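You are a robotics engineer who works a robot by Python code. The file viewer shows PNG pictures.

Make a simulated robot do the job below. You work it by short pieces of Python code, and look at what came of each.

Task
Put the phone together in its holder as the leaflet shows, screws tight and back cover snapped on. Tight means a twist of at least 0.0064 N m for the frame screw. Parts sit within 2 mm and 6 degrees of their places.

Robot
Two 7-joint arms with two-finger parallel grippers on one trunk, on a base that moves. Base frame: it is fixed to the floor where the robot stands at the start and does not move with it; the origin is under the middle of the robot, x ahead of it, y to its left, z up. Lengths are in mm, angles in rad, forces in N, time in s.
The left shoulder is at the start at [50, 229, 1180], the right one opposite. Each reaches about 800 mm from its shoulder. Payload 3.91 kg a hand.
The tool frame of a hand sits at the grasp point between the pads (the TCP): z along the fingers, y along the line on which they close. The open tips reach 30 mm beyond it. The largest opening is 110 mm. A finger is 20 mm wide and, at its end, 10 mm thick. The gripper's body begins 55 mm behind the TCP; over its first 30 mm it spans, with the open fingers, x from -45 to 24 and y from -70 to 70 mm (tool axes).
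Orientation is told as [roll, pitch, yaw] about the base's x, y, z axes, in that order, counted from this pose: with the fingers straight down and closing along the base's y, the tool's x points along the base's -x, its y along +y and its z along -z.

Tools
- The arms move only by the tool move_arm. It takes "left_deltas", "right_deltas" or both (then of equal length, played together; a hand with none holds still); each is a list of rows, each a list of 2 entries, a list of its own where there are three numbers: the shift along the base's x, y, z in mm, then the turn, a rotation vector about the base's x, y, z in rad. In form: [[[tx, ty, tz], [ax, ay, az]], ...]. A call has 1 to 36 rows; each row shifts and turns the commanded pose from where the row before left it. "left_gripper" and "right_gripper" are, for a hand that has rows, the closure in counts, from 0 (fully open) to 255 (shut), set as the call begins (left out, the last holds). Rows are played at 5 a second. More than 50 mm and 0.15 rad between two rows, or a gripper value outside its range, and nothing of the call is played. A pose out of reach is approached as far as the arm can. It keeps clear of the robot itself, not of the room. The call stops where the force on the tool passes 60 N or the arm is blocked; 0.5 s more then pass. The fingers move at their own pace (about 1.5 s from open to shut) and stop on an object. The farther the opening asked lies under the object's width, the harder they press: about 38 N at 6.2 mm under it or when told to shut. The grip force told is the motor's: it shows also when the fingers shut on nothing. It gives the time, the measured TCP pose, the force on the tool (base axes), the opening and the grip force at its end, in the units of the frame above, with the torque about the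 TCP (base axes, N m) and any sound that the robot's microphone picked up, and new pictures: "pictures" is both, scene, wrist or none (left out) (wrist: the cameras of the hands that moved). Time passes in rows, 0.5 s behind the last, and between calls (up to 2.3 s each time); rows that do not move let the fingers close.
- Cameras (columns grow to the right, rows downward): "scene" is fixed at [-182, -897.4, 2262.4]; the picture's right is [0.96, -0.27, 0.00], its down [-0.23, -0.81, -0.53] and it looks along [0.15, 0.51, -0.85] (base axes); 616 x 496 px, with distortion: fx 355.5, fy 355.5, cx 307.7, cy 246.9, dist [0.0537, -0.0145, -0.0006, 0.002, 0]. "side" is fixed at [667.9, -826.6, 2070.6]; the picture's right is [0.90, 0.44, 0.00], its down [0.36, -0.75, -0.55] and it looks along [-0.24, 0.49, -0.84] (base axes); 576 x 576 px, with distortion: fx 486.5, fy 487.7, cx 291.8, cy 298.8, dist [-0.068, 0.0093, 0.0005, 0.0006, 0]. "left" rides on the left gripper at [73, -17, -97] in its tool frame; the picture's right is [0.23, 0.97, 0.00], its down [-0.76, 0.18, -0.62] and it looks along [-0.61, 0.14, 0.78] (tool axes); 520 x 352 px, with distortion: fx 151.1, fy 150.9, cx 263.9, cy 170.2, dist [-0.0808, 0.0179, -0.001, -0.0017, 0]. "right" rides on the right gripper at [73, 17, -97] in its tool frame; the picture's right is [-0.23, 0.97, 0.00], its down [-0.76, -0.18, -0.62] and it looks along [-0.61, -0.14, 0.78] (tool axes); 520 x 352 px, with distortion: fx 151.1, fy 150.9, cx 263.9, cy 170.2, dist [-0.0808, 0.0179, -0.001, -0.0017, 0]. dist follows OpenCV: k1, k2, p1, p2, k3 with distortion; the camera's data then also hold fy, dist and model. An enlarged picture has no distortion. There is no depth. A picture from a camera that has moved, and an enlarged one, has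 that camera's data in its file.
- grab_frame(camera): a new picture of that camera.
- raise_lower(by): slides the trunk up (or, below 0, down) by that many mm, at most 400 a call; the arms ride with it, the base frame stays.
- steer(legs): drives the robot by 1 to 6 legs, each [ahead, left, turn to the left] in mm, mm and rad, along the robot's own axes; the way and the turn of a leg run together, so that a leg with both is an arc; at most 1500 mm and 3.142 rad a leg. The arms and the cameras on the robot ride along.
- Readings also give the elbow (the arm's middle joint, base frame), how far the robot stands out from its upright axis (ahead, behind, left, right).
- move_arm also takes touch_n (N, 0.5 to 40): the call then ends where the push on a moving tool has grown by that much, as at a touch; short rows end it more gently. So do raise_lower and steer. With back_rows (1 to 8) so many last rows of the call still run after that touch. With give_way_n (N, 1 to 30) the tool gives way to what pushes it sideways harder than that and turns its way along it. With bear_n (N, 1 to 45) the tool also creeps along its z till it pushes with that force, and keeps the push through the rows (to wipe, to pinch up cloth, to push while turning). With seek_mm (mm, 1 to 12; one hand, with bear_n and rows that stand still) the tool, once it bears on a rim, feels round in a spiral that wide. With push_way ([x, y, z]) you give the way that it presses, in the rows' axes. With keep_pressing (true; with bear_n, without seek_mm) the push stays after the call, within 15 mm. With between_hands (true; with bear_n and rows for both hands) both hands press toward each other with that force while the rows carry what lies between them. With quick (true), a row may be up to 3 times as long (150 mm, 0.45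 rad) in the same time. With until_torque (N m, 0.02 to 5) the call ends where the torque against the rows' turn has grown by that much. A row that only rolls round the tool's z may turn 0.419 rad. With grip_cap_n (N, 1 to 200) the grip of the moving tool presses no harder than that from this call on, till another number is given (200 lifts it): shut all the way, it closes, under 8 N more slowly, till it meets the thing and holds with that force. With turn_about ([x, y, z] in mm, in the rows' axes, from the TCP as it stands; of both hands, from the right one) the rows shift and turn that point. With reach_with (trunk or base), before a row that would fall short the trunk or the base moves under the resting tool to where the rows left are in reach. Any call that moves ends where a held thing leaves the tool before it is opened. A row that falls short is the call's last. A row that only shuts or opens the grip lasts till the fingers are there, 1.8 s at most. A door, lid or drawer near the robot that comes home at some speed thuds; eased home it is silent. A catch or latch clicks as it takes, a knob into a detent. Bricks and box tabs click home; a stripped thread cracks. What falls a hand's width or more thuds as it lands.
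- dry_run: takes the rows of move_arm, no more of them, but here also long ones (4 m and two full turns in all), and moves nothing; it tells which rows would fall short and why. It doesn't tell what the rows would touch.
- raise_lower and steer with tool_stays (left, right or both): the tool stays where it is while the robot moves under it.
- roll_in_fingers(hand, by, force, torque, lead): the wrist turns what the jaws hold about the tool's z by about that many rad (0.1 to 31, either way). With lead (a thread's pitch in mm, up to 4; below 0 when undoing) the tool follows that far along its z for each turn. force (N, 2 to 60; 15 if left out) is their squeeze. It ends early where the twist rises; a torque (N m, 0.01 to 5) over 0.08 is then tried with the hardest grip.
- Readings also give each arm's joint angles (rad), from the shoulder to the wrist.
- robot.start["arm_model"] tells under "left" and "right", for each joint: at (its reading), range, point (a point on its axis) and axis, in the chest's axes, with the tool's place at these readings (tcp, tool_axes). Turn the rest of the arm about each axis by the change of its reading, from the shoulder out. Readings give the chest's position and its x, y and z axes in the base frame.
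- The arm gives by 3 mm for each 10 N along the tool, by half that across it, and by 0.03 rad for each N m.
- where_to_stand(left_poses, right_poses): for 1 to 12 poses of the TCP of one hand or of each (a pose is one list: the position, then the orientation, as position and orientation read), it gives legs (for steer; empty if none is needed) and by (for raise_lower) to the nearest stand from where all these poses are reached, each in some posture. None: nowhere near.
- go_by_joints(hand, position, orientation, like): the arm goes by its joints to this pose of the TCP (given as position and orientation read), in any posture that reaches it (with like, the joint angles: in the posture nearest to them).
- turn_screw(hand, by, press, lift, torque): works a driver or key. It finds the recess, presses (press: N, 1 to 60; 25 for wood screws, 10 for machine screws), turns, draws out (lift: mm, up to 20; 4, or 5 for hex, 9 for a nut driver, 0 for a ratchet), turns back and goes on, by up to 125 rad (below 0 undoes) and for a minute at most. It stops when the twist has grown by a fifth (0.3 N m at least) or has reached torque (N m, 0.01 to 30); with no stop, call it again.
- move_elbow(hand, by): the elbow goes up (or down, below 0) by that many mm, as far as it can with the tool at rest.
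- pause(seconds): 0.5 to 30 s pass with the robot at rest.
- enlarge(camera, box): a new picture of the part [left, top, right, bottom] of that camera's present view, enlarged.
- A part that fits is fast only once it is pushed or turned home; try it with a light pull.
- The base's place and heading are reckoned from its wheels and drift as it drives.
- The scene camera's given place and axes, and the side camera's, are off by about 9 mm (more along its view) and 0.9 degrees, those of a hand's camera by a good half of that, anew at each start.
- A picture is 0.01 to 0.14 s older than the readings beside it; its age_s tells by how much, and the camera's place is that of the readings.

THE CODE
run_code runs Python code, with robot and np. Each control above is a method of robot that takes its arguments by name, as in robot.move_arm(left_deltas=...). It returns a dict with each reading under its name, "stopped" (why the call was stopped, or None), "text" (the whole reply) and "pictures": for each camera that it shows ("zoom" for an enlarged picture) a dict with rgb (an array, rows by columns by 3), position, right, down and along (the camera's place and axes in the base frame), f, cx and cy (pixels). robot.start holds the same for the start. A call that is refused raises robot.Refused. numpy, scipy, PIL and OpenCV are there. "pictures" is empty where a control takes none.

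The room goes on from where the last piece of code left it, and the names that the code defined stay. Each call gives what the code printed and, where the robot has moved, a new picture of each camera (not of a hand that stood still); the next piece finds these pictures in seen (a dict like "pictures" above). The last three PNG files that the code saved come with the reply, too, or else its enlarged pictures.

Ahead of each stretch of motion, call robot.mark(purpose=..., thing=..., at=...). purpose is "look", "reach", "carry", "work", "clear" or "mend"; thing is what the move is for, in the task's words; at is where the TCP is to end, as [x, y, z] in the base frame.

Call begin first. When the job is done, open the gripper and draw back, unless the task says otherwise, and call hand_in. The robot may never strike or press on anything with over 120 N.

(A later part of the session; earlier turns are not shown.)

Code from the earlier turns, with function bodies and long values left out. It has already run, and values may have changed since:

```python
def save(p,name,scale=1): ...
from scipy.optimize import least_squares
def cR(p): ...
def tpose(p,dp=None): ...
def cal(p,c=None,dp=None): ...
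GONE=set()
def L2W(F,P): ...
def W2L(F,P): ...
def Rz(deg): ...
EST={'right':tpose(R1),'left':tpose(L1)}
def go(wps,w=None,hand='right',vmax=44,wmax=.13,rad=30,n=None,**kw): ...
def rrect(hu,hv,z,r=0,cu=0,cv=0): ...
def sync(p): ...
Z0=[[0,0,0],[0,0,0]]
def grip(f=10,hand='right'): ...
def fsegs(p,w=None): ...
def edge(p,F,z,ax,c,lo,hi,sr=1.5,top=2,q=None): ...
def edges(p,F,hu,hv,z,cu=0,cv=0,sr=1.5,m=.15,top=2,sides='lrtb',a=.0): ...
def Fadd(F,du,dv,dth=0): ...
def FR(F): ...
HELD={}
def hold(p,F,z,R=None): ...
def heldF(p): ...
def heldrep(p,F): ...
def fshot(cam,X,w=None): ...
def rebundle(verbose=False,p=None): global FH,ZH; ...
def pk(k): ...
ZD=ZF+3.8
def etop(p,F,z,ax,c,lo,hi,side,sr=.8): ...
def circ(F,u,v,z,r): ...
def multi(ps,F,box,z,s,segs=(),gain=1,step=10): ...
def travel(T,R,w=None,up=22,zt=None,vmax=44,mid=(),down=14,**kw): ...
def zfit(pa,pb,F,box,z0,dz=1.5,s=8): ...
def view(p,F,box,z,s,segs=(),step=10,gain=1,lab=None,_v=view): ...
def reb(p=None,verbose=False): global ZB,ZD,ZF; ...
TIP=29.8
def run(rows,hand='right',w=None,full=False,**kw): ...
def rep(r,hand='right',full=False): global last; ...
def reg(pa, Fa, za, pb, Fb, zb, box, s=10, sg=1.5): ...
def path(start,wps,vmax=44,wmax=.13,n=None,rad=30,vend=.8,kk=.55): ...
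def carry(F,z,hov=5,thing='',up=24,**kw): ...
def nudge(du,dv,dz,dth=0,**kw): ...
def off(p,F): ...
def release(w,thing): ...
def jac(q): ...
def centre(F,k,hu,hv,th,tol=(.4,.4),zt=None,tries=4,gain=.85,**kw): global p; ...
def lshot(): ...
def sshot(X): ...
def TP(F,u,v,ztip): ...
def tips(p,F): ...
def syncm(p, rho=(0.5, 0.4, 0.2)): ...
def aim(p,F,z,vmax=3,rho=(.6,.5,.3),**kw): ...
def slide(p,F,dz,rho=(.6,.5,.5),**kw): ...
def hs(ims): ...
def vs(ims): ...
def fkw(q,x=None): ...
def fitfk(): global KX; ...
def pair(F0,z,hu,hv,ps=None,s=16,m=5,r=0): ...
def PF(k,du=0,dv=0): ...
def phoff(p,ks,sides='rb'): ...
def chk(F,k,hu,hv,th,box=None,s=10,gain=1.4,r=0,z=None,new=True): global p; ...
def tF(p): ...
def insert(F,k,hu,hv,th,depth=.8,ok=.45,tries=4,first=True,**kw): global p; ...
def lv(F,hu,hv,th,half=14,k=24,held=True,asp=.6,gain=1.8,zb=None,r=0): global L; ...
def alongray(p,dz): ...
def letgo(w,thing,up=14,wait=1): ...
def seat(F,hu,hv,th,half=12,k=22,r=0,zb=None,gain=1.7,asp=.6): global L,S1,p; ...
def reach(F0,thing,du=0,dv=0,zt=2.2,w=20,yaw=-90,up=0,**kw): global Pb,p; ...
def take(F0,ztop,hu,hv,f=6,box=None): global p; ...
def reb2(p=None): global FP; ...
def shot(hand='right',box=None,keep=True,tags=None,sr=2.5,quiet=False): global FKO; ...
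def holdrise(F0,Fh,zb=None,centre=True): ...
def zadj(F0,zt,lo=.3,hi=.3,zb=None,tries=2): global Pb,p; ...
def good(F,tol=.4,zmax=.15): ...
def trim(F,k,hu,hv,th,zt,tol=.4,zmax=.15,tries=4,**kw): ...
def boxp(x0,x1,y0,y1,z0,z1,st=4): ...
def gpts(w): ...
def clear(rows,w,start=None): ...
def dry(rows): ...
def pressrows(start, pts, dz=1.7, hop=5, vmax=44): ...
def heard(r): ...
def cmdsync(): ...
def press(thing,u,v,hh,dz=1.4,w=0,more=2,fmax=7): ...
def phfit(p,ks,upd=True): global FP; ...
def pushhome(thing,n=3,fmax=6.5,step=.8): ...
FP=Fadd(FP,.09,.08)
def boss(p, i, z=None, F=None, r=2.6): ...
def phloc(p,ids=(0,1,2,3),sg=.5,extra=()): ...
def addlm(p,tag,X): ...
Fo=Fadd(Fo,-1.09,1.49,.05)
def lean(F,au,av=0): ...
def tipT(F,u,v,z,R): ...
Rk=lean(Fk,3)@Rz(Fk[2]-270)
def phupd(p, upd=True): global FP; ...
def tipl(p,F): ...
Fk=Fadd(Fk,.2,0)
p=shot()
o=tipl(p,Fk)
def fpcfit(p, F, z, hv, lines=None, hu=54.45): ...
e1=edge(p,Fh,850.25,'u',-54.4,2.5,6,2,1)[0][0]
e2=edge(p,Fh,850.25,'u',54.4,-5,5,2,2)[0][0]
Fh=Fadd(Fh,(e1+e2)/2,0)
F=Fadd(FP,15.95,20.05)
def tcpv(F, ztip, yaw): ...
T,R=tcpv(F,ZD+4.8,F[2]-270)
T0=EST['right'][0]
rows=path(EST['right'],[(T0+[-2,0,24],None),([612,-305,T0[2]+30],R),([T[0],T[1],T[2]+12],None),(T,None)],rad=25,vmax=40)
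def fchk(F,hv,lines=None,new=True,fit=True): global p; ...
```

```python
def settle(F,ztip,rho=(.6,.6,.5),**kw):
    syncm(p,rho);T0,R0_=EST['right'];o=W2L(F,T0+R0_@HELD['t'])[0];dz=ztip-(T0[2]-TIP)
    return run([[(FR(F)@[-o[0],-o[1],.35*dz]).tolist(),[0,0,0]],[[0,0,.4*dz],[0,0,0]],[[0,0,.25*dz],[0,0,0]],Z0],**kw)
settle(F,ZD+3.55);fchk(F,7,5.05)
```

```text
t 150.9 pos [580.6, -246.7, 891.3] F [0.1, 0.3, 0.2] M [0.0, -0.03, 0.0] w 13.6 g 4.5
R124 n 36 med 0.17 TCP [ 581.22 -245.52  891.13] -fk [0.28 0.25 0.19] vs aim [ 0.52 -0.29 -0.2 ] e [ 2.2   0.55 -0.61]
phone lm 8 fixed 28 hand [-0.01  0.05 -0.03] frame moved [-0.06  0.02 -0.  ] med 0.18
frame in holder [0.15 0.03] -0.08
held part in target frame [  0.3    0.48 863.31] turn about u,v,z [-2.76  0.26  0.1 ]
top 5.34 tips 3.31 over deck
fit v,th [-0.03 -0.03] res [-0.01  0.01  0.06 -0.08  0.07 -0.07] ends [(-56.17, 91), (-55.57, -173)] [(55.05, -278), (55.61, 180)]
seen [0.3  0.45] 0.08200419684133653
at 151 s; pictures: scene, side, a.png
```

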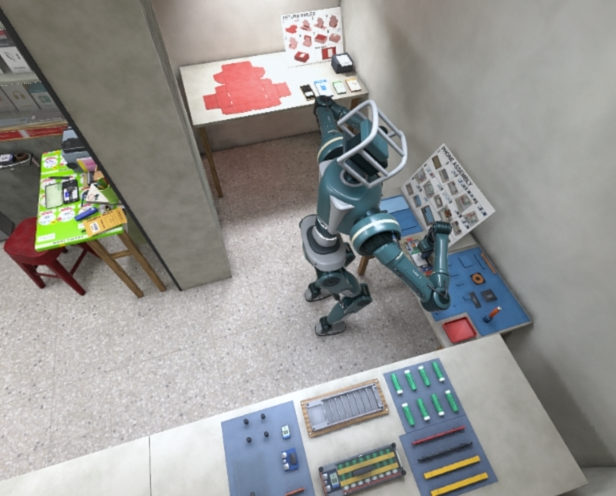

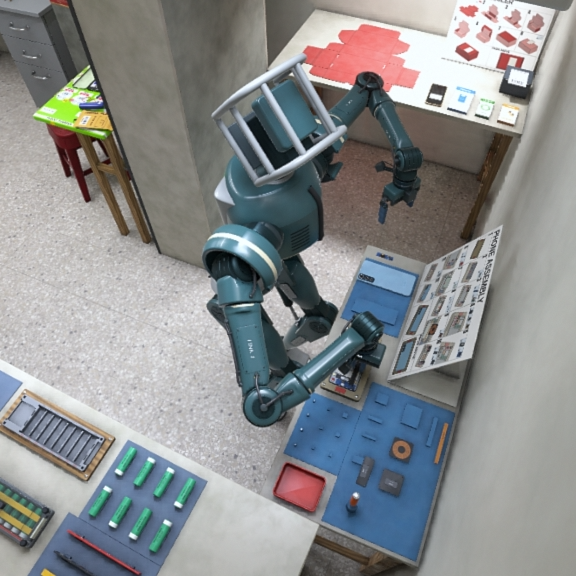

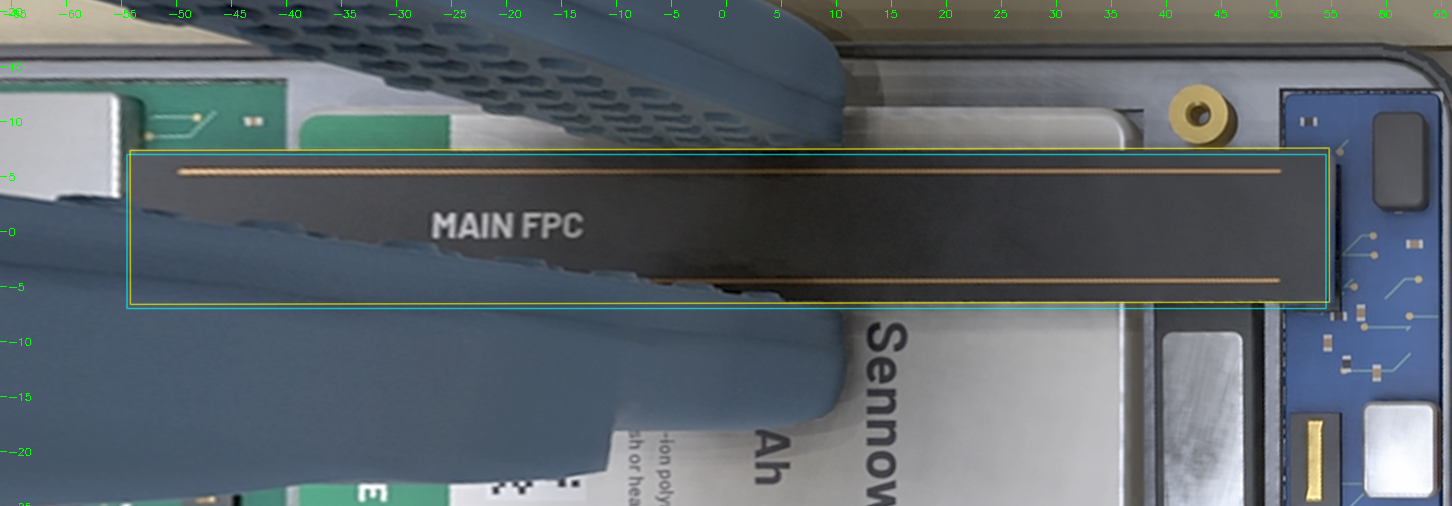

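```python
settle(F,ZD+3.0,rho=(.8,.8,.7));fchk(F,7,5.05)
o=off(p,F)
if max(abs(o[0]),abs(o[1]))<.45:
    release(18,'MAIN FPC');p=shot();phupd(p)
    Fx=fpcfit(p,F,ZD+3.1,7,5.05);print('lies',W2L(F,[Fx[0],Fx[1],0])[0][:2],Fx[2]-F[2])
    save(view(p,F,(-66,66,-25,21),ZD+3.1,11,[(L2W(F,rrect(54.5,7,ZD+3.1)),(0,255,255))],5,1.4),'a.png')
```

```text
t 151.8 pos [580.5, -246.6, 891.4] F [1.9, -3.3, 2.7] M [-0.03, 0.03, 0.04] w 13.6 g 4.5
R125 n 35 med 0.13 TCP [ 581.09 -245.42  891.13] -fk [-0.01 -0.14 -0.19] vs aim [ 0.37 -0.23  0.35] e [ 2.4   0.47 -0.31]
phone lm 8 fixed 27 hand [ 0.03 -0.08  0.03] frame moved [0.08 0.01 0.  ] med 0.18
frame in holder [0.23 0.04] -0.08
held part in target frame [  0.37   0.45 863.38] turn about u,v,z [-2.63  0.18  0.08]
top 5.40 tips 3.38 over deck
fit v,th [-0.03  0.  ] res [-0.01  0.01  0.05 -0.07  0.07 -0.07] ends [(-56.17, 90), (-55.57, -159)] [(55.01, -310), (55.65, 202)]
seen [0.37 0.42] 0.09069120546519827
t 152.8 pos [580.3, -246.3, 891.3] F [0.04, 0.61, 0.08] M [-0.04, 0.03, -0.01] w 18.5 g 0.1
R126 n 37 med 0.23 TCP [ 580.95 -245.2   891.09] -fk [0.49 0.09 0.75] vs aim [ 0.23 -0.01  0.31] e [ 2.26  0.69 -0.35]
phone lm 9 fixed 28 hand [-0.04  0.07 -0.01] frame moved [-0.08 -0.01 -0.01] med 0.2
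frame in holder [0.15 0.03] -0.08
fit v,th [0.26 0.02] res [-0.01  0.01 -0.01 -0.01  0.01 -0.   -0.  ] ends [(-55.57, 27), (-55.05, -33)] [(55.17, -134), (55.45, 314)]
lies [0.   0.26] 0.017727604754980142
at 153 s; pictures: scene, right, side, a.png
```

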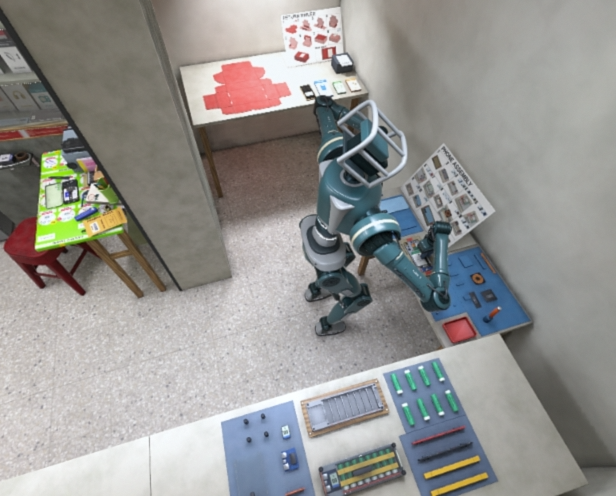

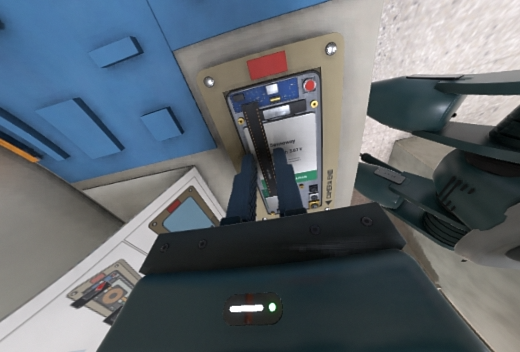

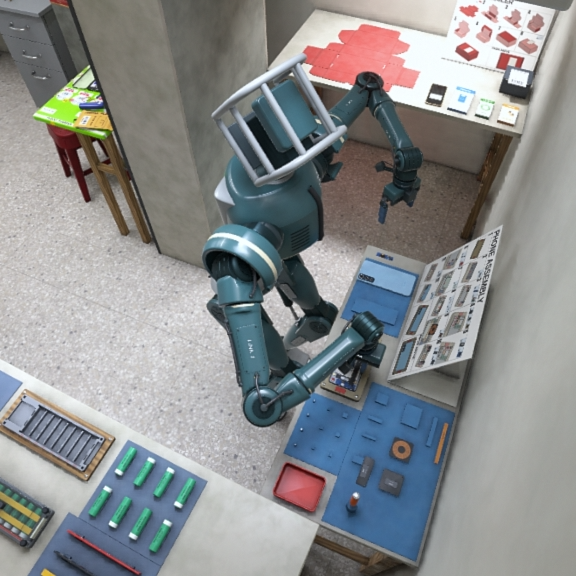

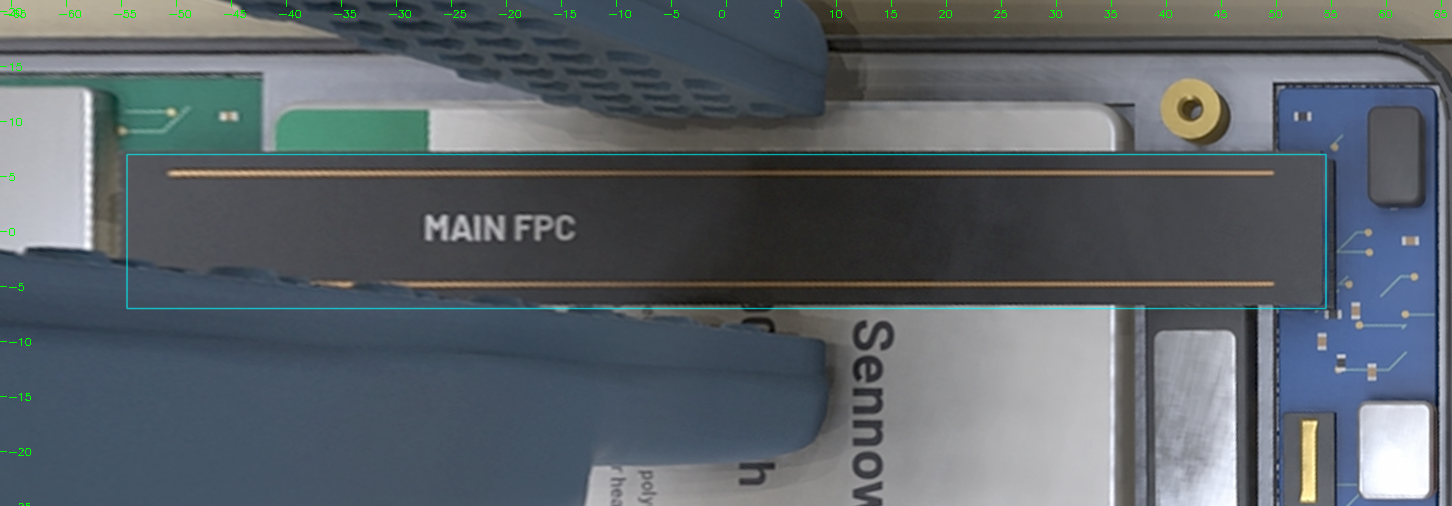

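```python
EM=np.array([2.0,.7,-.45])
press('MAIN FPC',68.25,32.3,3.6,dz=1.2,w=None)
p=shot();print(tpose(p)[0][2]-TIP-ZD)
```

```text
t 154.5 pos [592.8, -297.9, 891.5] F [-1.6, -1.4, 2.5] M [-0.07, 0.01, 0.01] w 18.6 g 0.9
    ['heard: snap']
MAIN FPC snapped
R127 n 14 med 0.74 TCP [ 593.51 -297.09  891.25] -fk [ 0.41 -0.43  0.43] vs aim [-1.79  0.29  0.62] e [0.21 0.99 0.17]
3.474237162001259
at 155 s; pictures: scene, right, side, 3827_zoom.png, 3828_zoom.png, 3829_zoom.png
```

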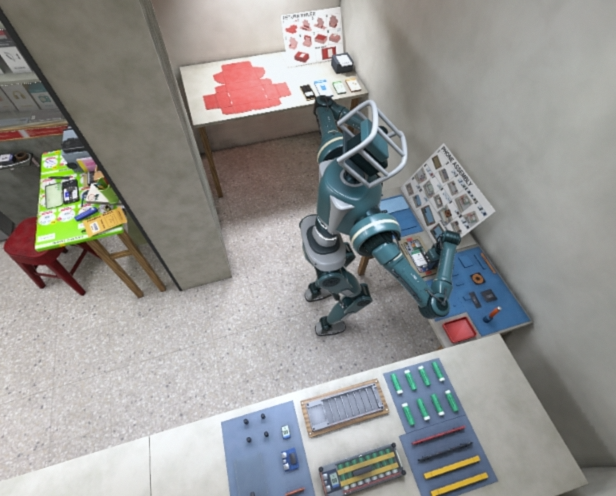

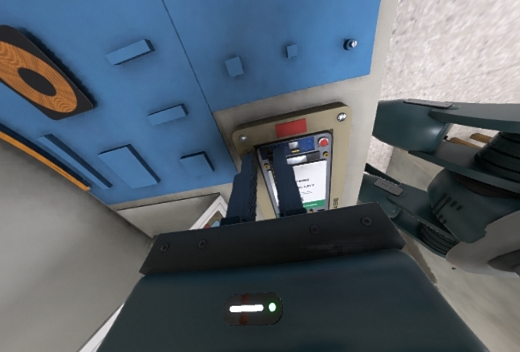

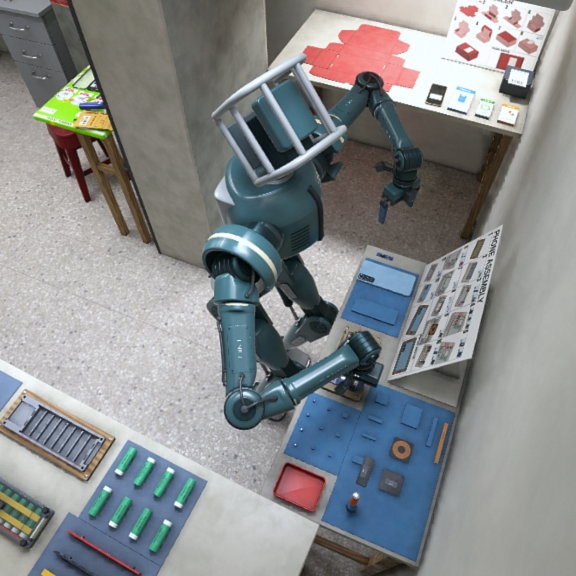

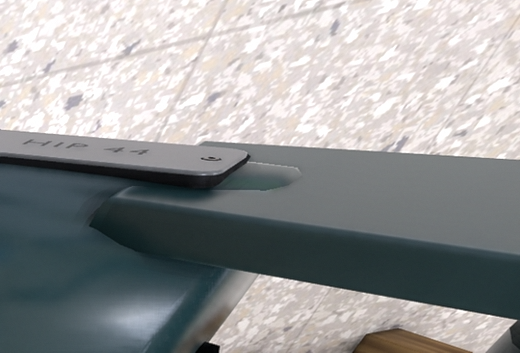

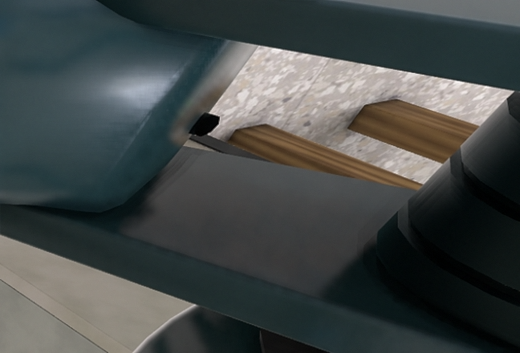

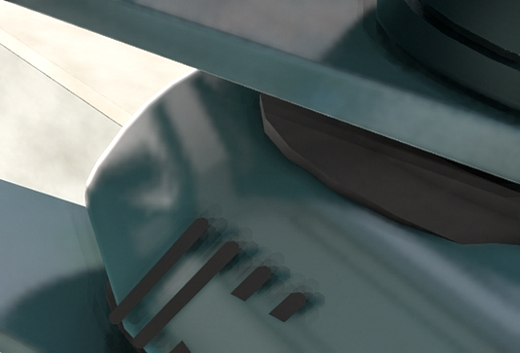

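```python
EM=np.array([1.6,.8,-.45])
press('MAIN FPC',-35.5,32.3,3.5,dz=1.3,w=None,more=1,fmax=3.5)
p=shot();phupd(p);print(tpose(p)[0][2]-TIP-ZD);F=Fadd(FP,15.95,20.05)
save(view(p,FP,(-60,40,-40,45),ZD+3.3,11,[(L2W(F,rrect(54.5,7,ZD+3.3)),(0,255,255))],5,1.4),'a.png')
```

```text
t 156.4 pos [590.6, -195.1, 891.9] F [0.0, -0.7, 2.0] M [-0.02, 0.05, -0.03] w 18.5 g 0.1
t 156.9 pos [590.6, -195.2, 891.8] F [0.8, 0.4, 4.9] M [0.03, 0.07, -0.03] w 18.5 g 0.1
MAIN FPC NO SNAP
R128 n 33 med 0.12 TCP [ 590.76 -192.77  891.21] -fk [-0.36  0.48 -0.22] vs aim [0.16 0.97 1.68] e [1.76 1.77 1.23]
phone lm 4 fixed 29 hand [-0.01  0.01 -0.  ] frame moved [-0.16 -0.03  0.08] med 0.12
frame in holder [-0.   -0.01] -0.01
3.429474959781146
at 157 s; pictures: scene, right, side, a.png
```

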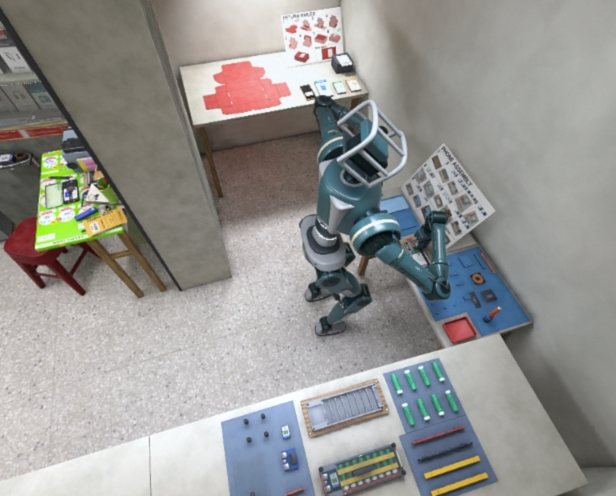

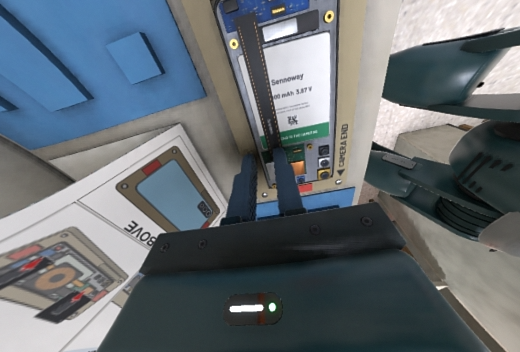

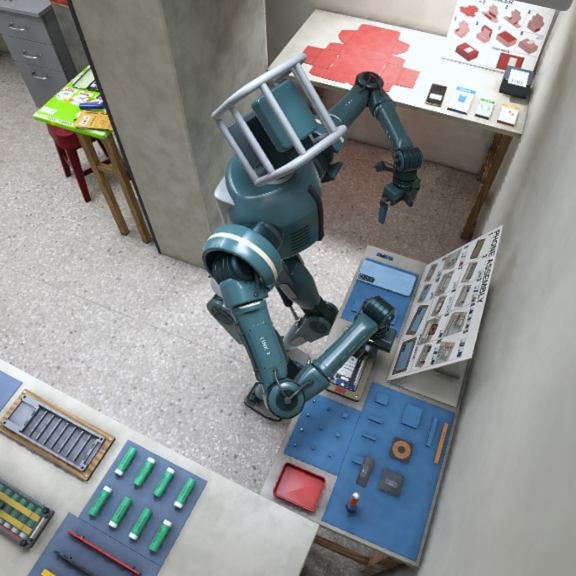

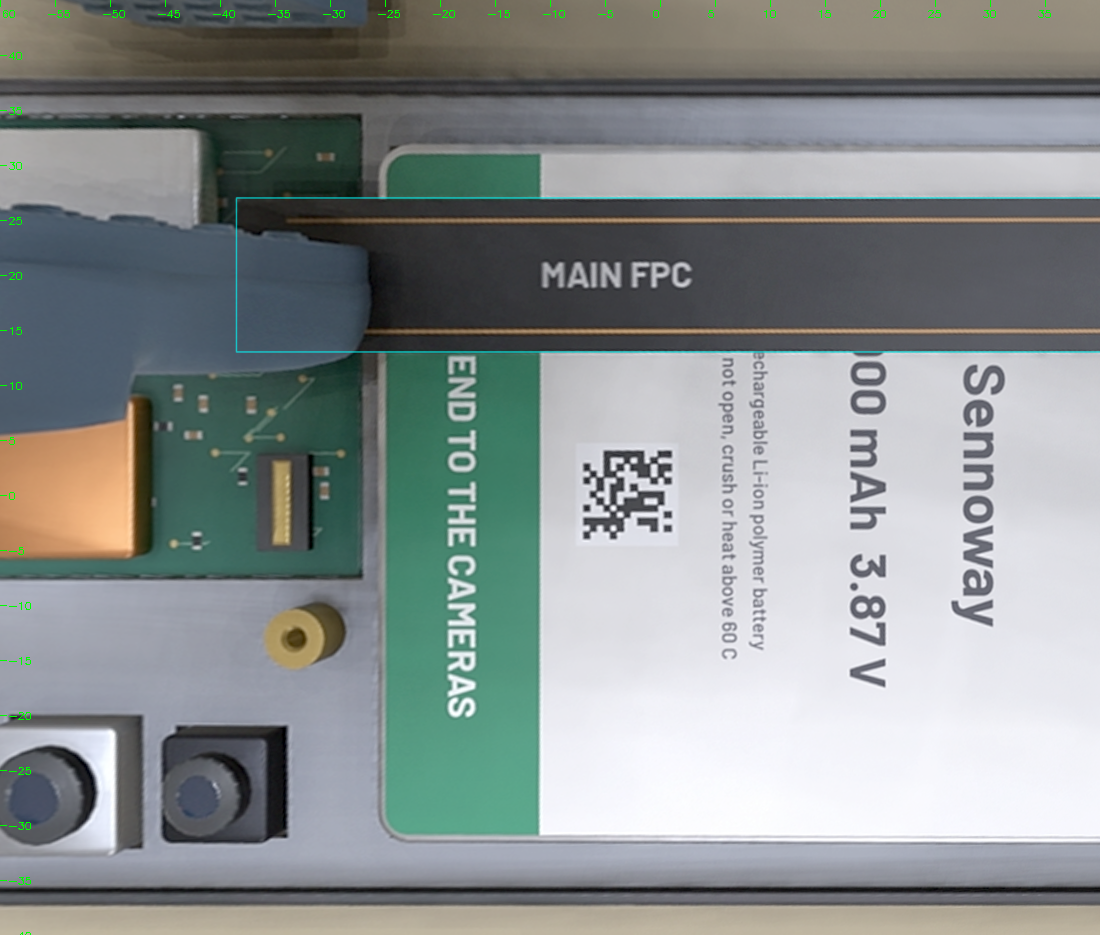

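```python
gp0=gpts
def gpts(w): return np.vstack([gp0(w),boxp(-45,-24,-19,19,-62,-55)])
Ro16=lean(Fo,16)@Rz(Fo[2]);Rh=lean(Fo,0,3)@Ro16
Th=tipT(Fo,2,-.5,858.6,Rh);syncm(p,(0,0,0));T0=EST['right'][0]
wps=[(T0+[-4,-4,18],Rz(-250)),([580,-270,925],Rz(-175)),([620,-340,930],Rz(-100)),([715,-350,925],lean(Fo,6)@Rz(-35)),(Th+[-22,0,16],Rh),(Th,None)]
rows=path(EST['right'],wps,wmax=.1495,rad=30,vend=1.5,kk=.65);clear(rows,110);print(np.round([np.linalg.norm(r[0]) for r in rows],1),np.round([np.linalg.norm(r[1]) for r in rows],2))
dry(rows[:36]);save(p,'a.png',.2)
```

```text
36 rows; clearance {'leaflet': (15.0, 0), 'wall': (7.6, 35), 'driver': (150.5, 29), 'table': (9.5, 35)}
[ 1.7  3.7  5.2  4.9  6.7  8.9 11.4  9.7  8.5  8.7  8.6  8.5  8.4  8.5  8.6  8.9  9.2  9.2 10.3  9.7  9.5  9.5  9.9 11.2 12.6 12.6 14.5 16.3 16.3 16.4 22.7
 23.6 30.9 14.2 10.3  3.2] [0.03 0.06 0.1  0.15 0.15 0.15 0.15 0.15 0.15 0.15 0.15 0.15 0.15 0.15 0.15 0.15 0.15 0.15 0.15 0.15 0.15 0.15 0.15 0.15 0.15 0.15 0.15 0.15 0.15 0.15 0.15
 0.15 0.15 0.05 0.   0.  ]
every row is in reach
at 157 s; pictures: scene, side, a.png
```

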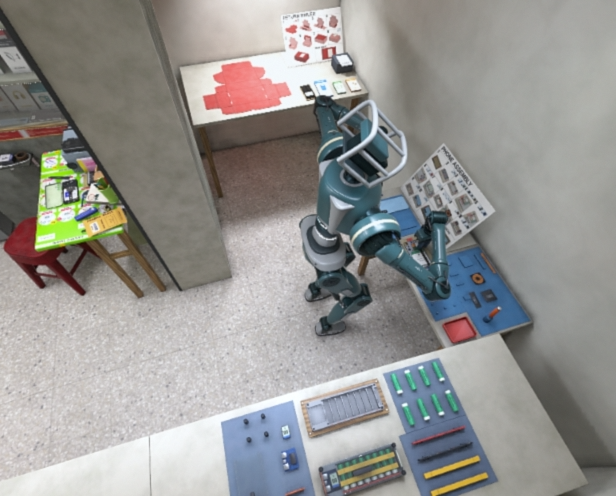

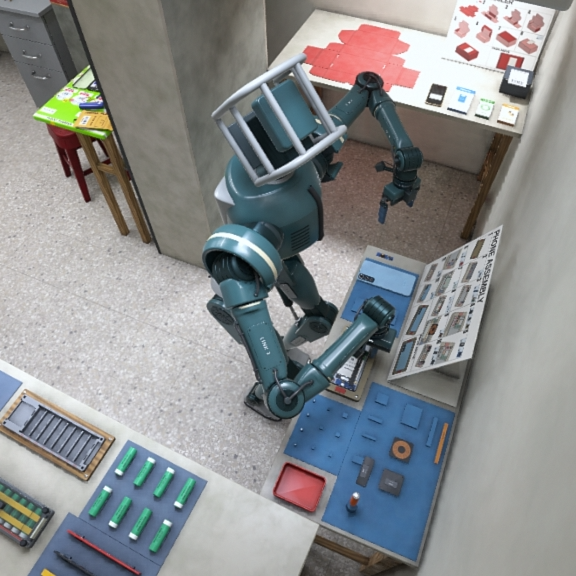

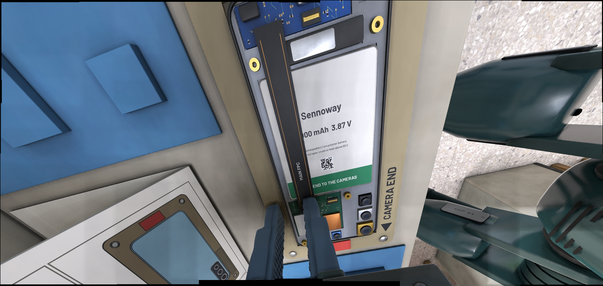

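```python
Th=tipT(Fo,2,-2.5,859.2,Rh);syncm(p,(0,0,0))
robot.mark(purpose='clear',thing='MAIN FPC',at=(EST['right'][0]+[-2,-3,12]).tolist())
run([[[0,0,3],[0,0,0]],[[-2,-3,9],[0,0,.08]]])
T0=EST['right'][0]
wps=[(T0+[-6,-14,10],Rz(-243)),([580,-275,925],Rz(-172)),([622,-340,930],Rz(-100)),([717,-350,925],lean(Fo,6)@Rz(-35)),(Th+[-22,0,16],Rh),(Th,None)]
rows=path(EST['right'],wps,wmax=.1495,rad=30,vend=1.2,kk=.6);clear(rows,110)
assert len(rows)<=36
robot.mark(purpose='reach',thing='DISPLAY FPC',at=Th.tolist());run(rows,w=110)
p=shot();Pb=p;tipl(p,Fo);edges(p,Fo,54.45,4.5,850.5)
save(view(p,Fo,(-75,75,-40,30),850.5,10,[L2W(Fo,rrect(54.45,4.5,850.5))]+fsegs(p),5,1.4),'a.png')
```

```text
t 157.7 pos [588.0, -197.6, 900.1] F [-0.6, 0.3, -0.6] M [-0.03, -0.04, 0.0] w 18.5 g 0.1
36 rows; clearance {'leaflet': (22.5, 0), 'wall': (9.6, 35), 'driver': (150.9, 29), 'table': (10.1, 35)}
t 165.2 pos [839.2, -347.1, 888.2] F [0.1, 0.3, 0.2] M [-0.02, 0.0, 0.0] w 109.8 g 0.0
R129 n 8 med 0.71 TCP [ 839.85 -346.12  888.22] -fk [-0.47 -0.56  0.61] vs aim [ 1.04 -0.11  0.41] e [ 2.64  0.69 -0.04]
tip centre [  2.14  -1.68 859.55] lean about u,v [15.39  2.93] yaw diff 0.11
   l -54.45 [(-55.03, 212)] | [(-54.99, 147)]
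   r 54.45 [(54.39, -216)] | [(54.39, -178)]
   t 4.50 [(4.52, -251)] | [(4.6, -230)]
   b -4.50 [(-5.0, 243)] | [(-4.8, 184)]
at 165 s; pictures: scene, right, side, a.png
```

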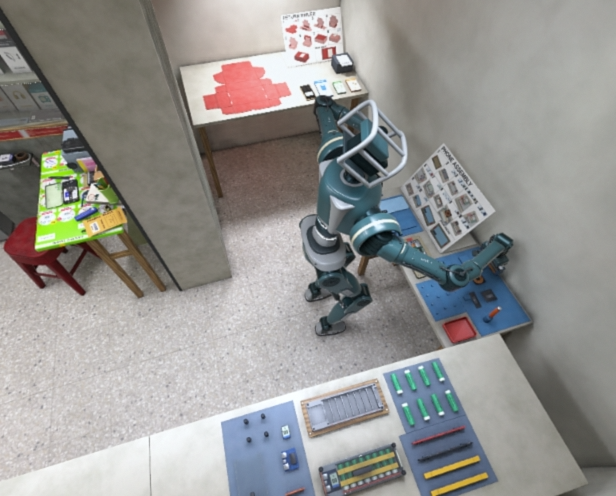

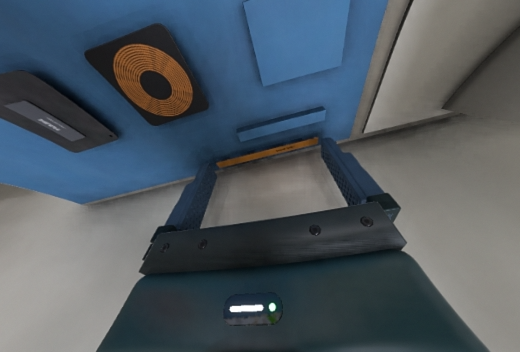

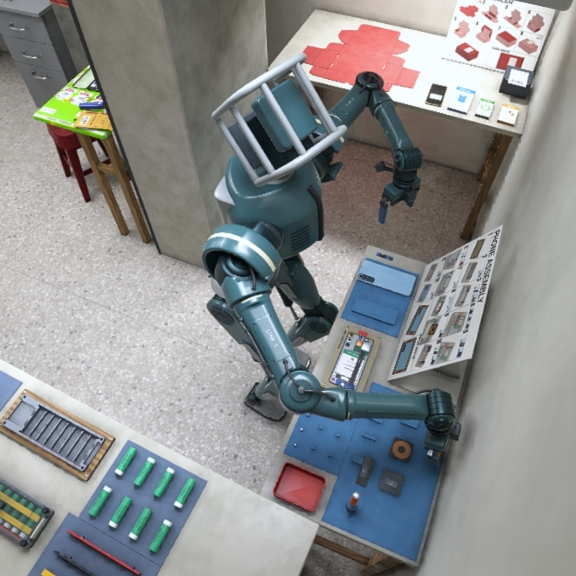

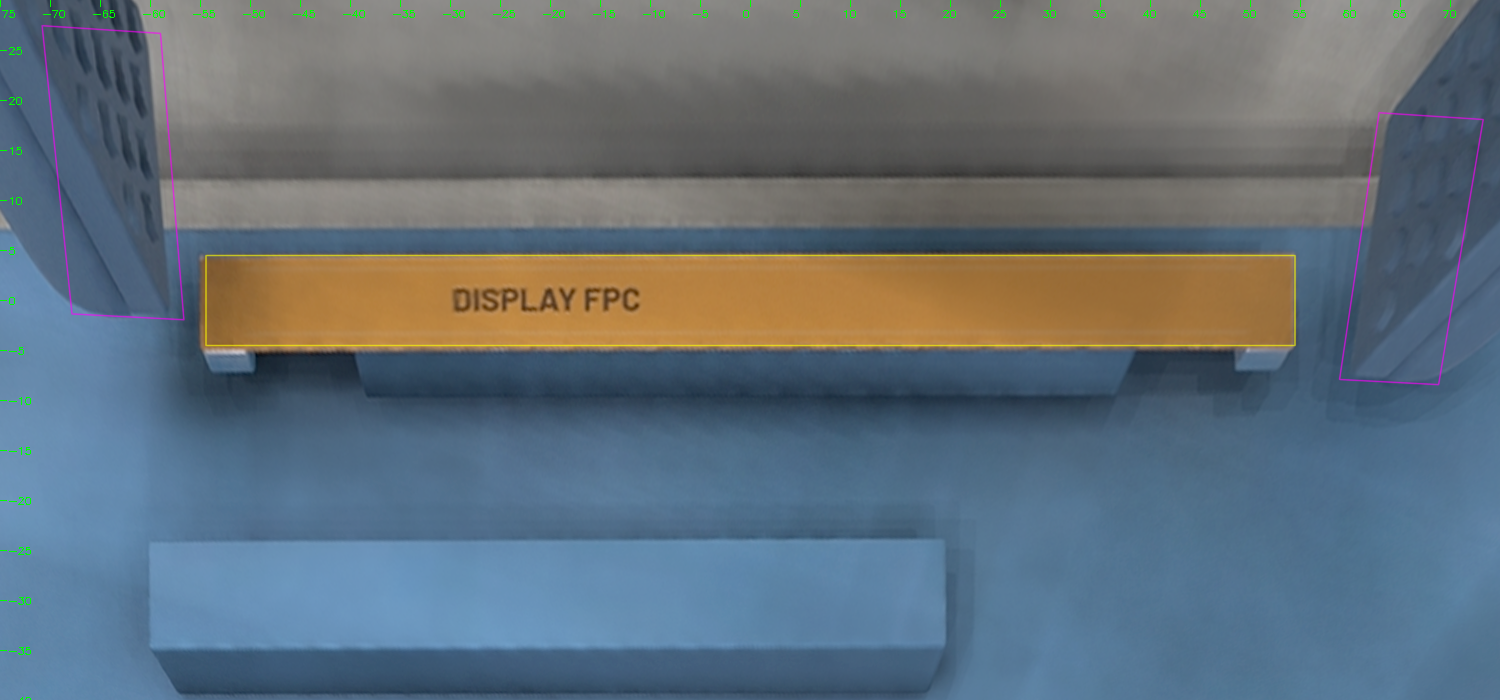

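```python
def partloc(p,F,z,hu,hv,th=.4):
    # correct the hand's pose from a flat cable at a known place (length gives the height)
    for it in range(2):
        l=np.mean([x[0] for x in edge(p,F,z,'u',-hu,-hv+1,hv-1,2.5,1)]);r=np.mean([x[0] for x in edge(p,F,z,'u',hu,-hv+1,hv-1,2.5,1)]);t=edge(p,F,z,'v',hv,-40,40,2,1)[0][0]
        C=W2L(F,cal(p)['position'])[0];k=(r-l)/(2*hu);H=C[2]-z
        d=np.array([-((l+r)/2-C[0])/k-C[0],hv-(t-C[1])/k-C[1],H/k-H]);p['dp'][:3]+=FR(F)@d;print('partloc',d,l,r,t)
partloc(p,Fo,850.5,54.45,4.55);o=tipl(p,Fo);FKO=tpose(p)[0]-fkw(p['q'])[0];GONE.add('dfpc')
sync(p);T0,R0_=EST['right'];Aoff=np.array([0,-55,TIP]);Ap=W2L(Fo,T0+R0_@Aoff)[0];print('finger A',Ap,'B',W2L(Fo,T0+R0_@[0,55,TIP])[0])
TA=lambda u,v,z,R:L2W(Fo,[u,v,z])[0]-R@Aoff
robot.mark(purpose='reach',thing='DISPLAY FPC',at=TA(53.2,-1,849.6,R0_).tolist())
go([(TA(57,-1,849.7,R0_),None),(TA(53.2,-1,849.6,R0_),None)],vmax=3,rad=1.5,vend=.6,n=1)
p=shot();o=tipl(p,Fo);T0,R0_=tpose(p);print('finger A',W2L(Fo,T0+R0_@Aoff)[0],'B',W2L(Fo,T0+R0_@[0,55,TIP])[0]);edges(p,Fo,54.45,4.5,850.5,sr=3)
save(view(p,Fo,(-75,75,-40,30),850.5,10,[L2W(Fo,rrect(54.45,4.5,850.5))]+fsegs(p),5,1.4),'a.png')
```

```text
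partloc [ 0.37  0.57 -0.52] -55.03 54.39 4.55
partloc [-0.02  0.    0.  ] -54.43 54.47 4.55
tip centre [  2.48  -1.11 859.03] lean about u,v [15.39  2.93] yaw diff 0.11
finger A [ 57.41  -1.   856.14] B [-52.44  -1.22 861.93]
t 166.3 pos [838.0, -341.0, 881.0] F [0.2, 0.6, 0.4] M [-0.01, 0.03, -0.03] w 109.8 g 0.0
R130 n 7 med 0.20 TCP [ 838.56 -340.13  880.96] -fk [-0.32  0.85 -0.04] vs aim [-1.68  2.11 -0.19] e [ 1.54  2.47 -0.75]
tip centre [ -3.84  -2.65 852.31] lean about u,v [15.47  2.79] yaw diff -0.02
finger A [ 51.09  -2.68 849.52] B [-58.77  -2.63 855.1 ]
   l -54.45 [(-55.97, 14), (-53.41, 20)] | [(-55.37, 14), (-53.25, 13)]
   r 54.45 [(52.89, 22), (54.85, 15)] | [(52.01, -40), (53.33, 25)]
   t 4.50 [(4.58, -173), (6.26, 125)] | [(4.06, -158), (6.26, 85)]
   b -4.50 [(-4.82, 194)] | [(-5.26, 133)]
at 166 s; pictures: scene, right, side, a.png
```

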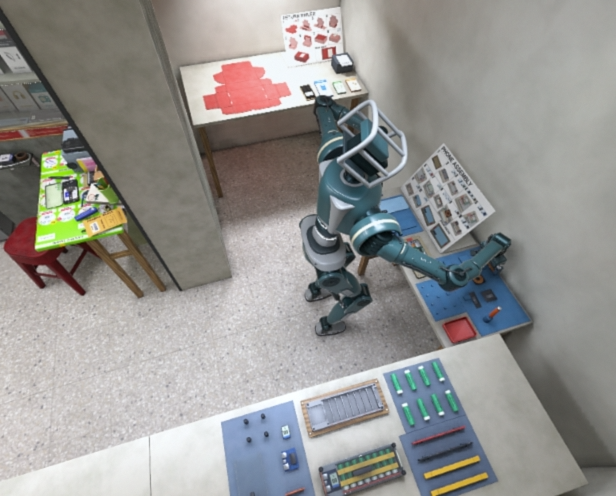

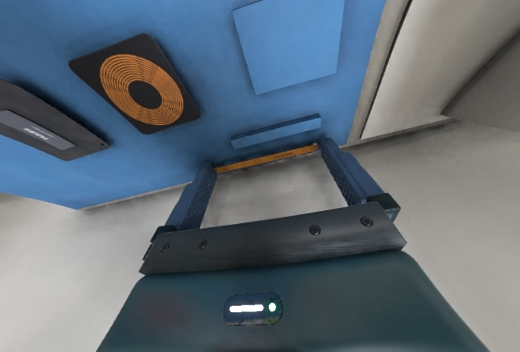

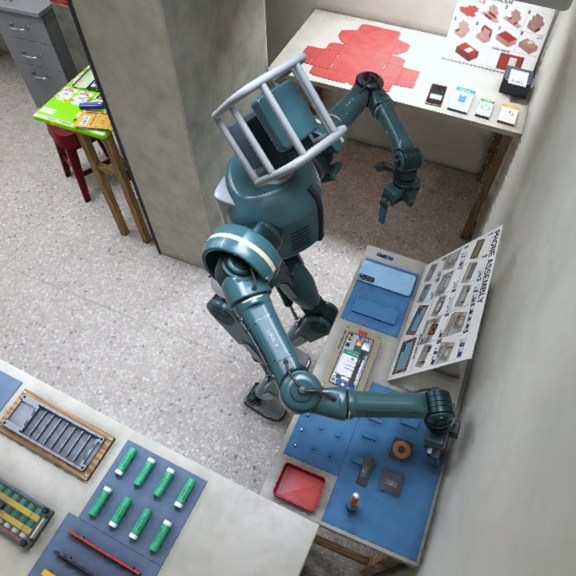

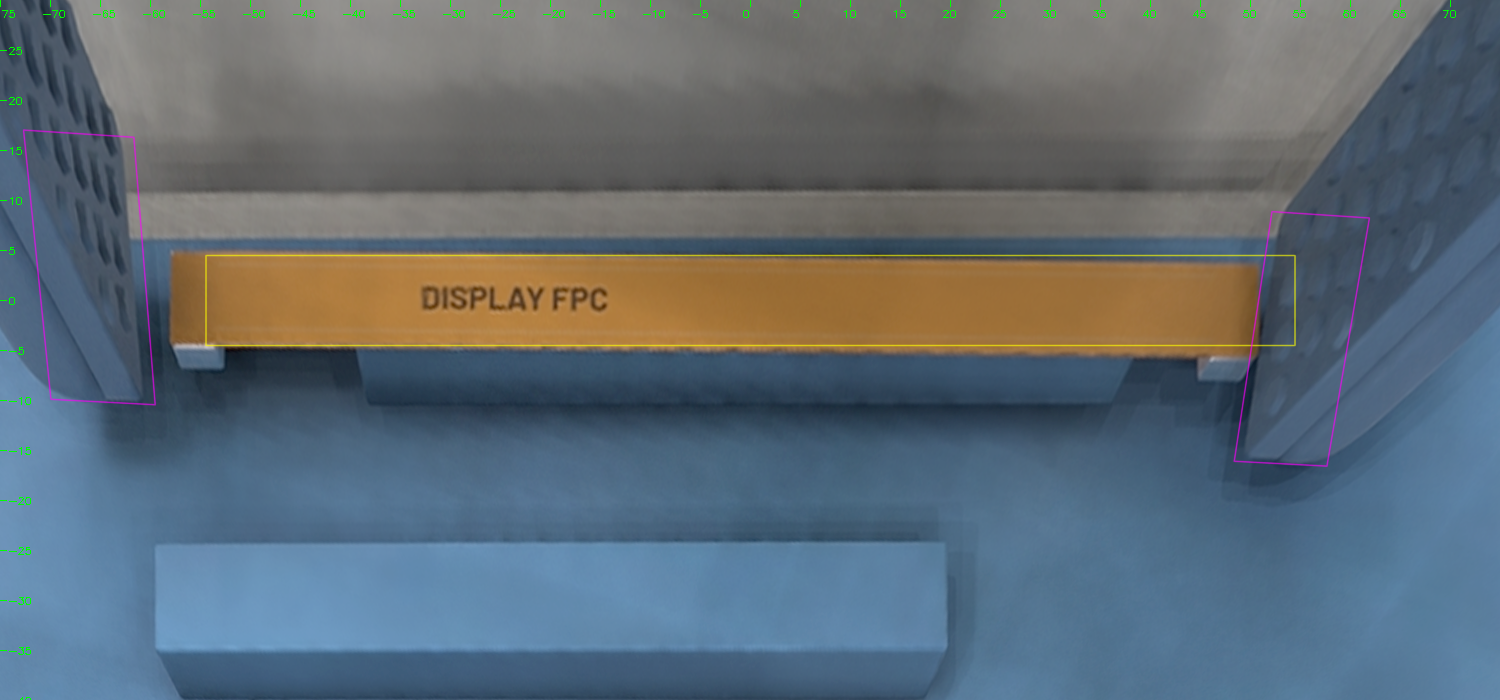

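```python
sync(p);T0,R0_=EST['right'];R1_=lean(Fo,0,-2.8)@R0_
go([(TA(50.3,-2.3,849.35,lean(Fo,0,-.5)@R0_),lean(Fo,0,-.5)@R0_),(TA(49.6,-1.8,849.15,R1_),R1_)],vmax=2,wmax=.012,rad=.5,vend=.8,n=1)
p=shot();o=tipl(p,Fo);T0,R0_=tpose(p);print('finger A',W2L(Fo,T0+R0_@Aoff)[0],'B',W2L(Fo,T0+R0_@[0,55,TIP])[0])
Fx=Fadd(Fo,o[0],0);edges(p,Fx,54.45,4.5,850.5,sr=2)
save(view(p,Fo,(-78,72,-40,30),850.5,10,[L2W(Fx,rrect(54.45,4.5,850.5))]+fsegs(p),5,1.4),'a.png')
```

```text
t 167.5 pos [839.1, -338.9, 878.6] F [0.2, -0.6, 0.1] M [0.03, -0.01, -0.02] w 109.8 g 0.1
R131 n 7 med 0.29 TCP [ 839.03 -338.21  878.13] -fk [-0.44 -0.03  0.09] vs aim [-0.28 -1.08  0.18] e [ 1.27  1.39 -0.57]
tip centre [ -4.37  -2.04 849.45] lean about u,v [15.58  0.17] yaw diff 0.06
finger A [ 50.63  -1.99 849.29] B [-59.37  -2.1  849.6 ]
   l -54.45 [(-55.69, -77), (-55.05, 105)] | [(-56.05, 92), (-54.97, -174)]
   r 54.45 [(53.97, -210)] | [(53.97, -125), (55.69, -54)]
   t 4.50 [(4.22, -197), (5.98, 122)] | [(4.1, -197), (6.06, 89)]
   b -4.50 [(-5.3, 231)] | [(-5.26, 154)]
at 168 s; pictures: scene, right, side, a.png
```

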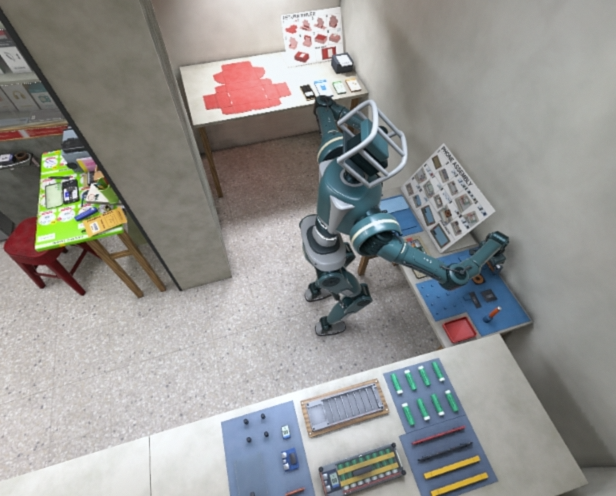

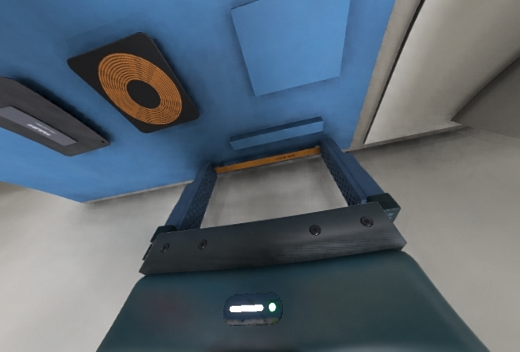

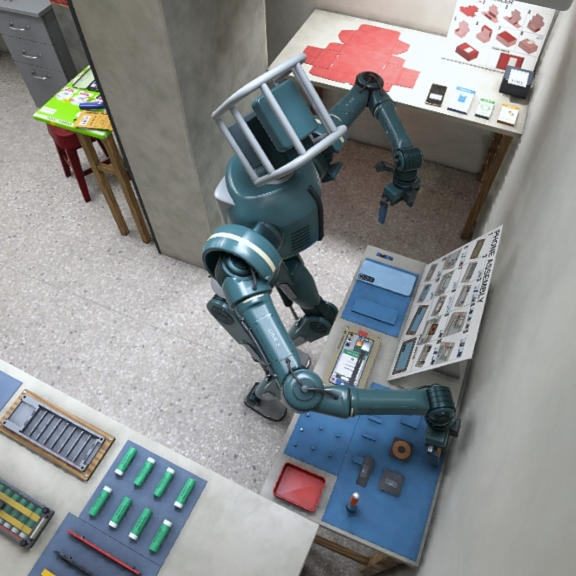

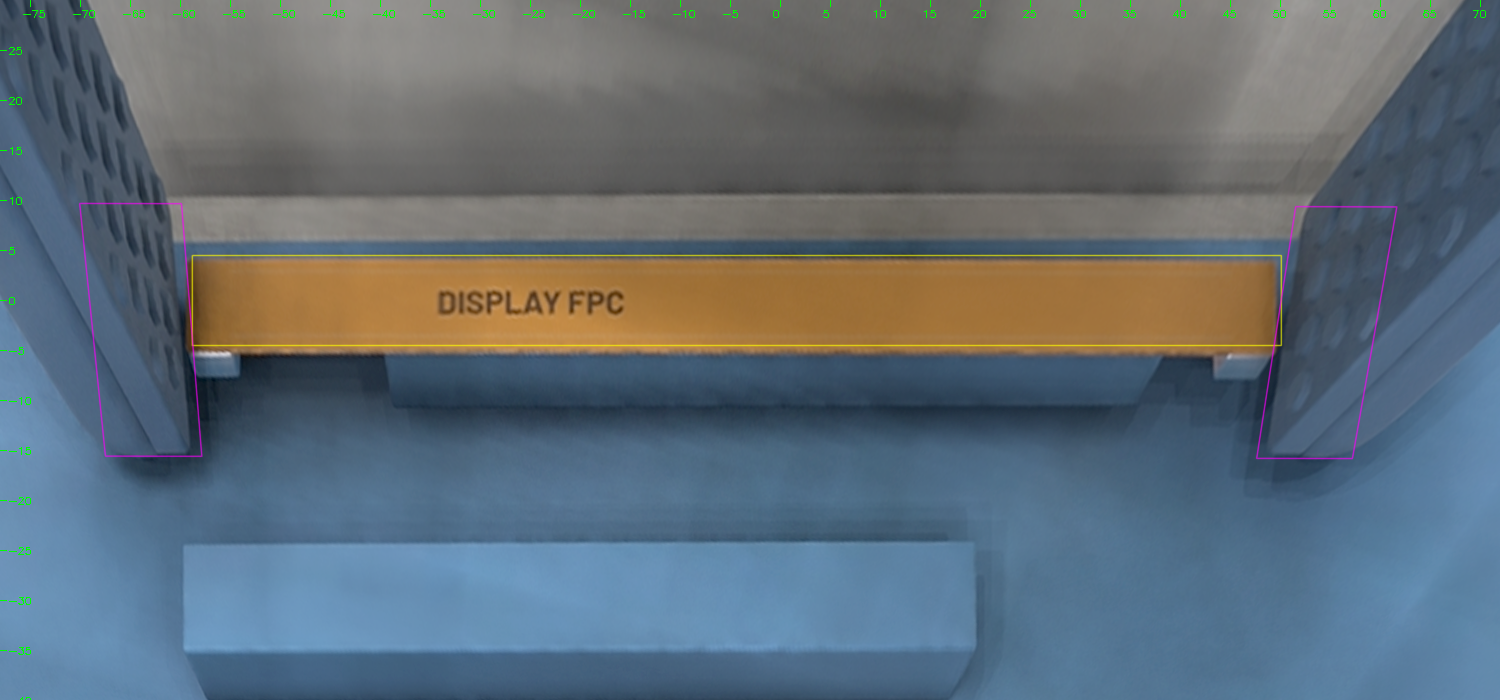

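```python
sync(p);run([[(FR(Fo)@[0,.5,-.55]).tolist(),[0,0,0]],Z0]);p=shot();o=tipl(p,Fo);Pb=p
if o[2]<849.35:
    grip(4);p=shot();o=tipl(p,Fo)
Fx=Fadd(Fo,o[0],-.4);edges(p,Fx,54.45,4.5,850.5,sr=2)
save(view(p,Fo,(-78,72,-40,30),850.5,10,[L2W(Fx,rrect(54.45,4.5,850.5))]+fsegs(p),5,1.4),'a.png')
```

```text
t 168.0 pos [839.1, -338.6, 878.9] F [-0.6, 0.5, -0.1] M [0.02, -0.01, -0.02] w 109.8 g 0.0
R132 n 7 med 0.35 TCP [ 839.01 -337.97  878.35] -fk [-0.1   0.53  0.45] vs aim [-0.52  0.22  0.78] e [0.75 1.61 0.2 ]
tip centre [ -4.53  -2.11 849.66] lean about u,v [15.47  0.02] yaw diff 0.02
   l -54.45 [(-55.69, -83), (-54.77, 132)] | [(-56.05, 75), (-54.69, -165)]
   r 54.45 [(54.21, -184)] | [(54.17, -120), (55.85, -52)]
   t 4.50 [(4.66, -191), (6.42, 124)] | [(4.46, -188), (6.42, 91)]
   b -4.50 [(-4.78, 229)] | [(-4.9, 154)]
at 168 s; pictures: scene, side, a.png
```

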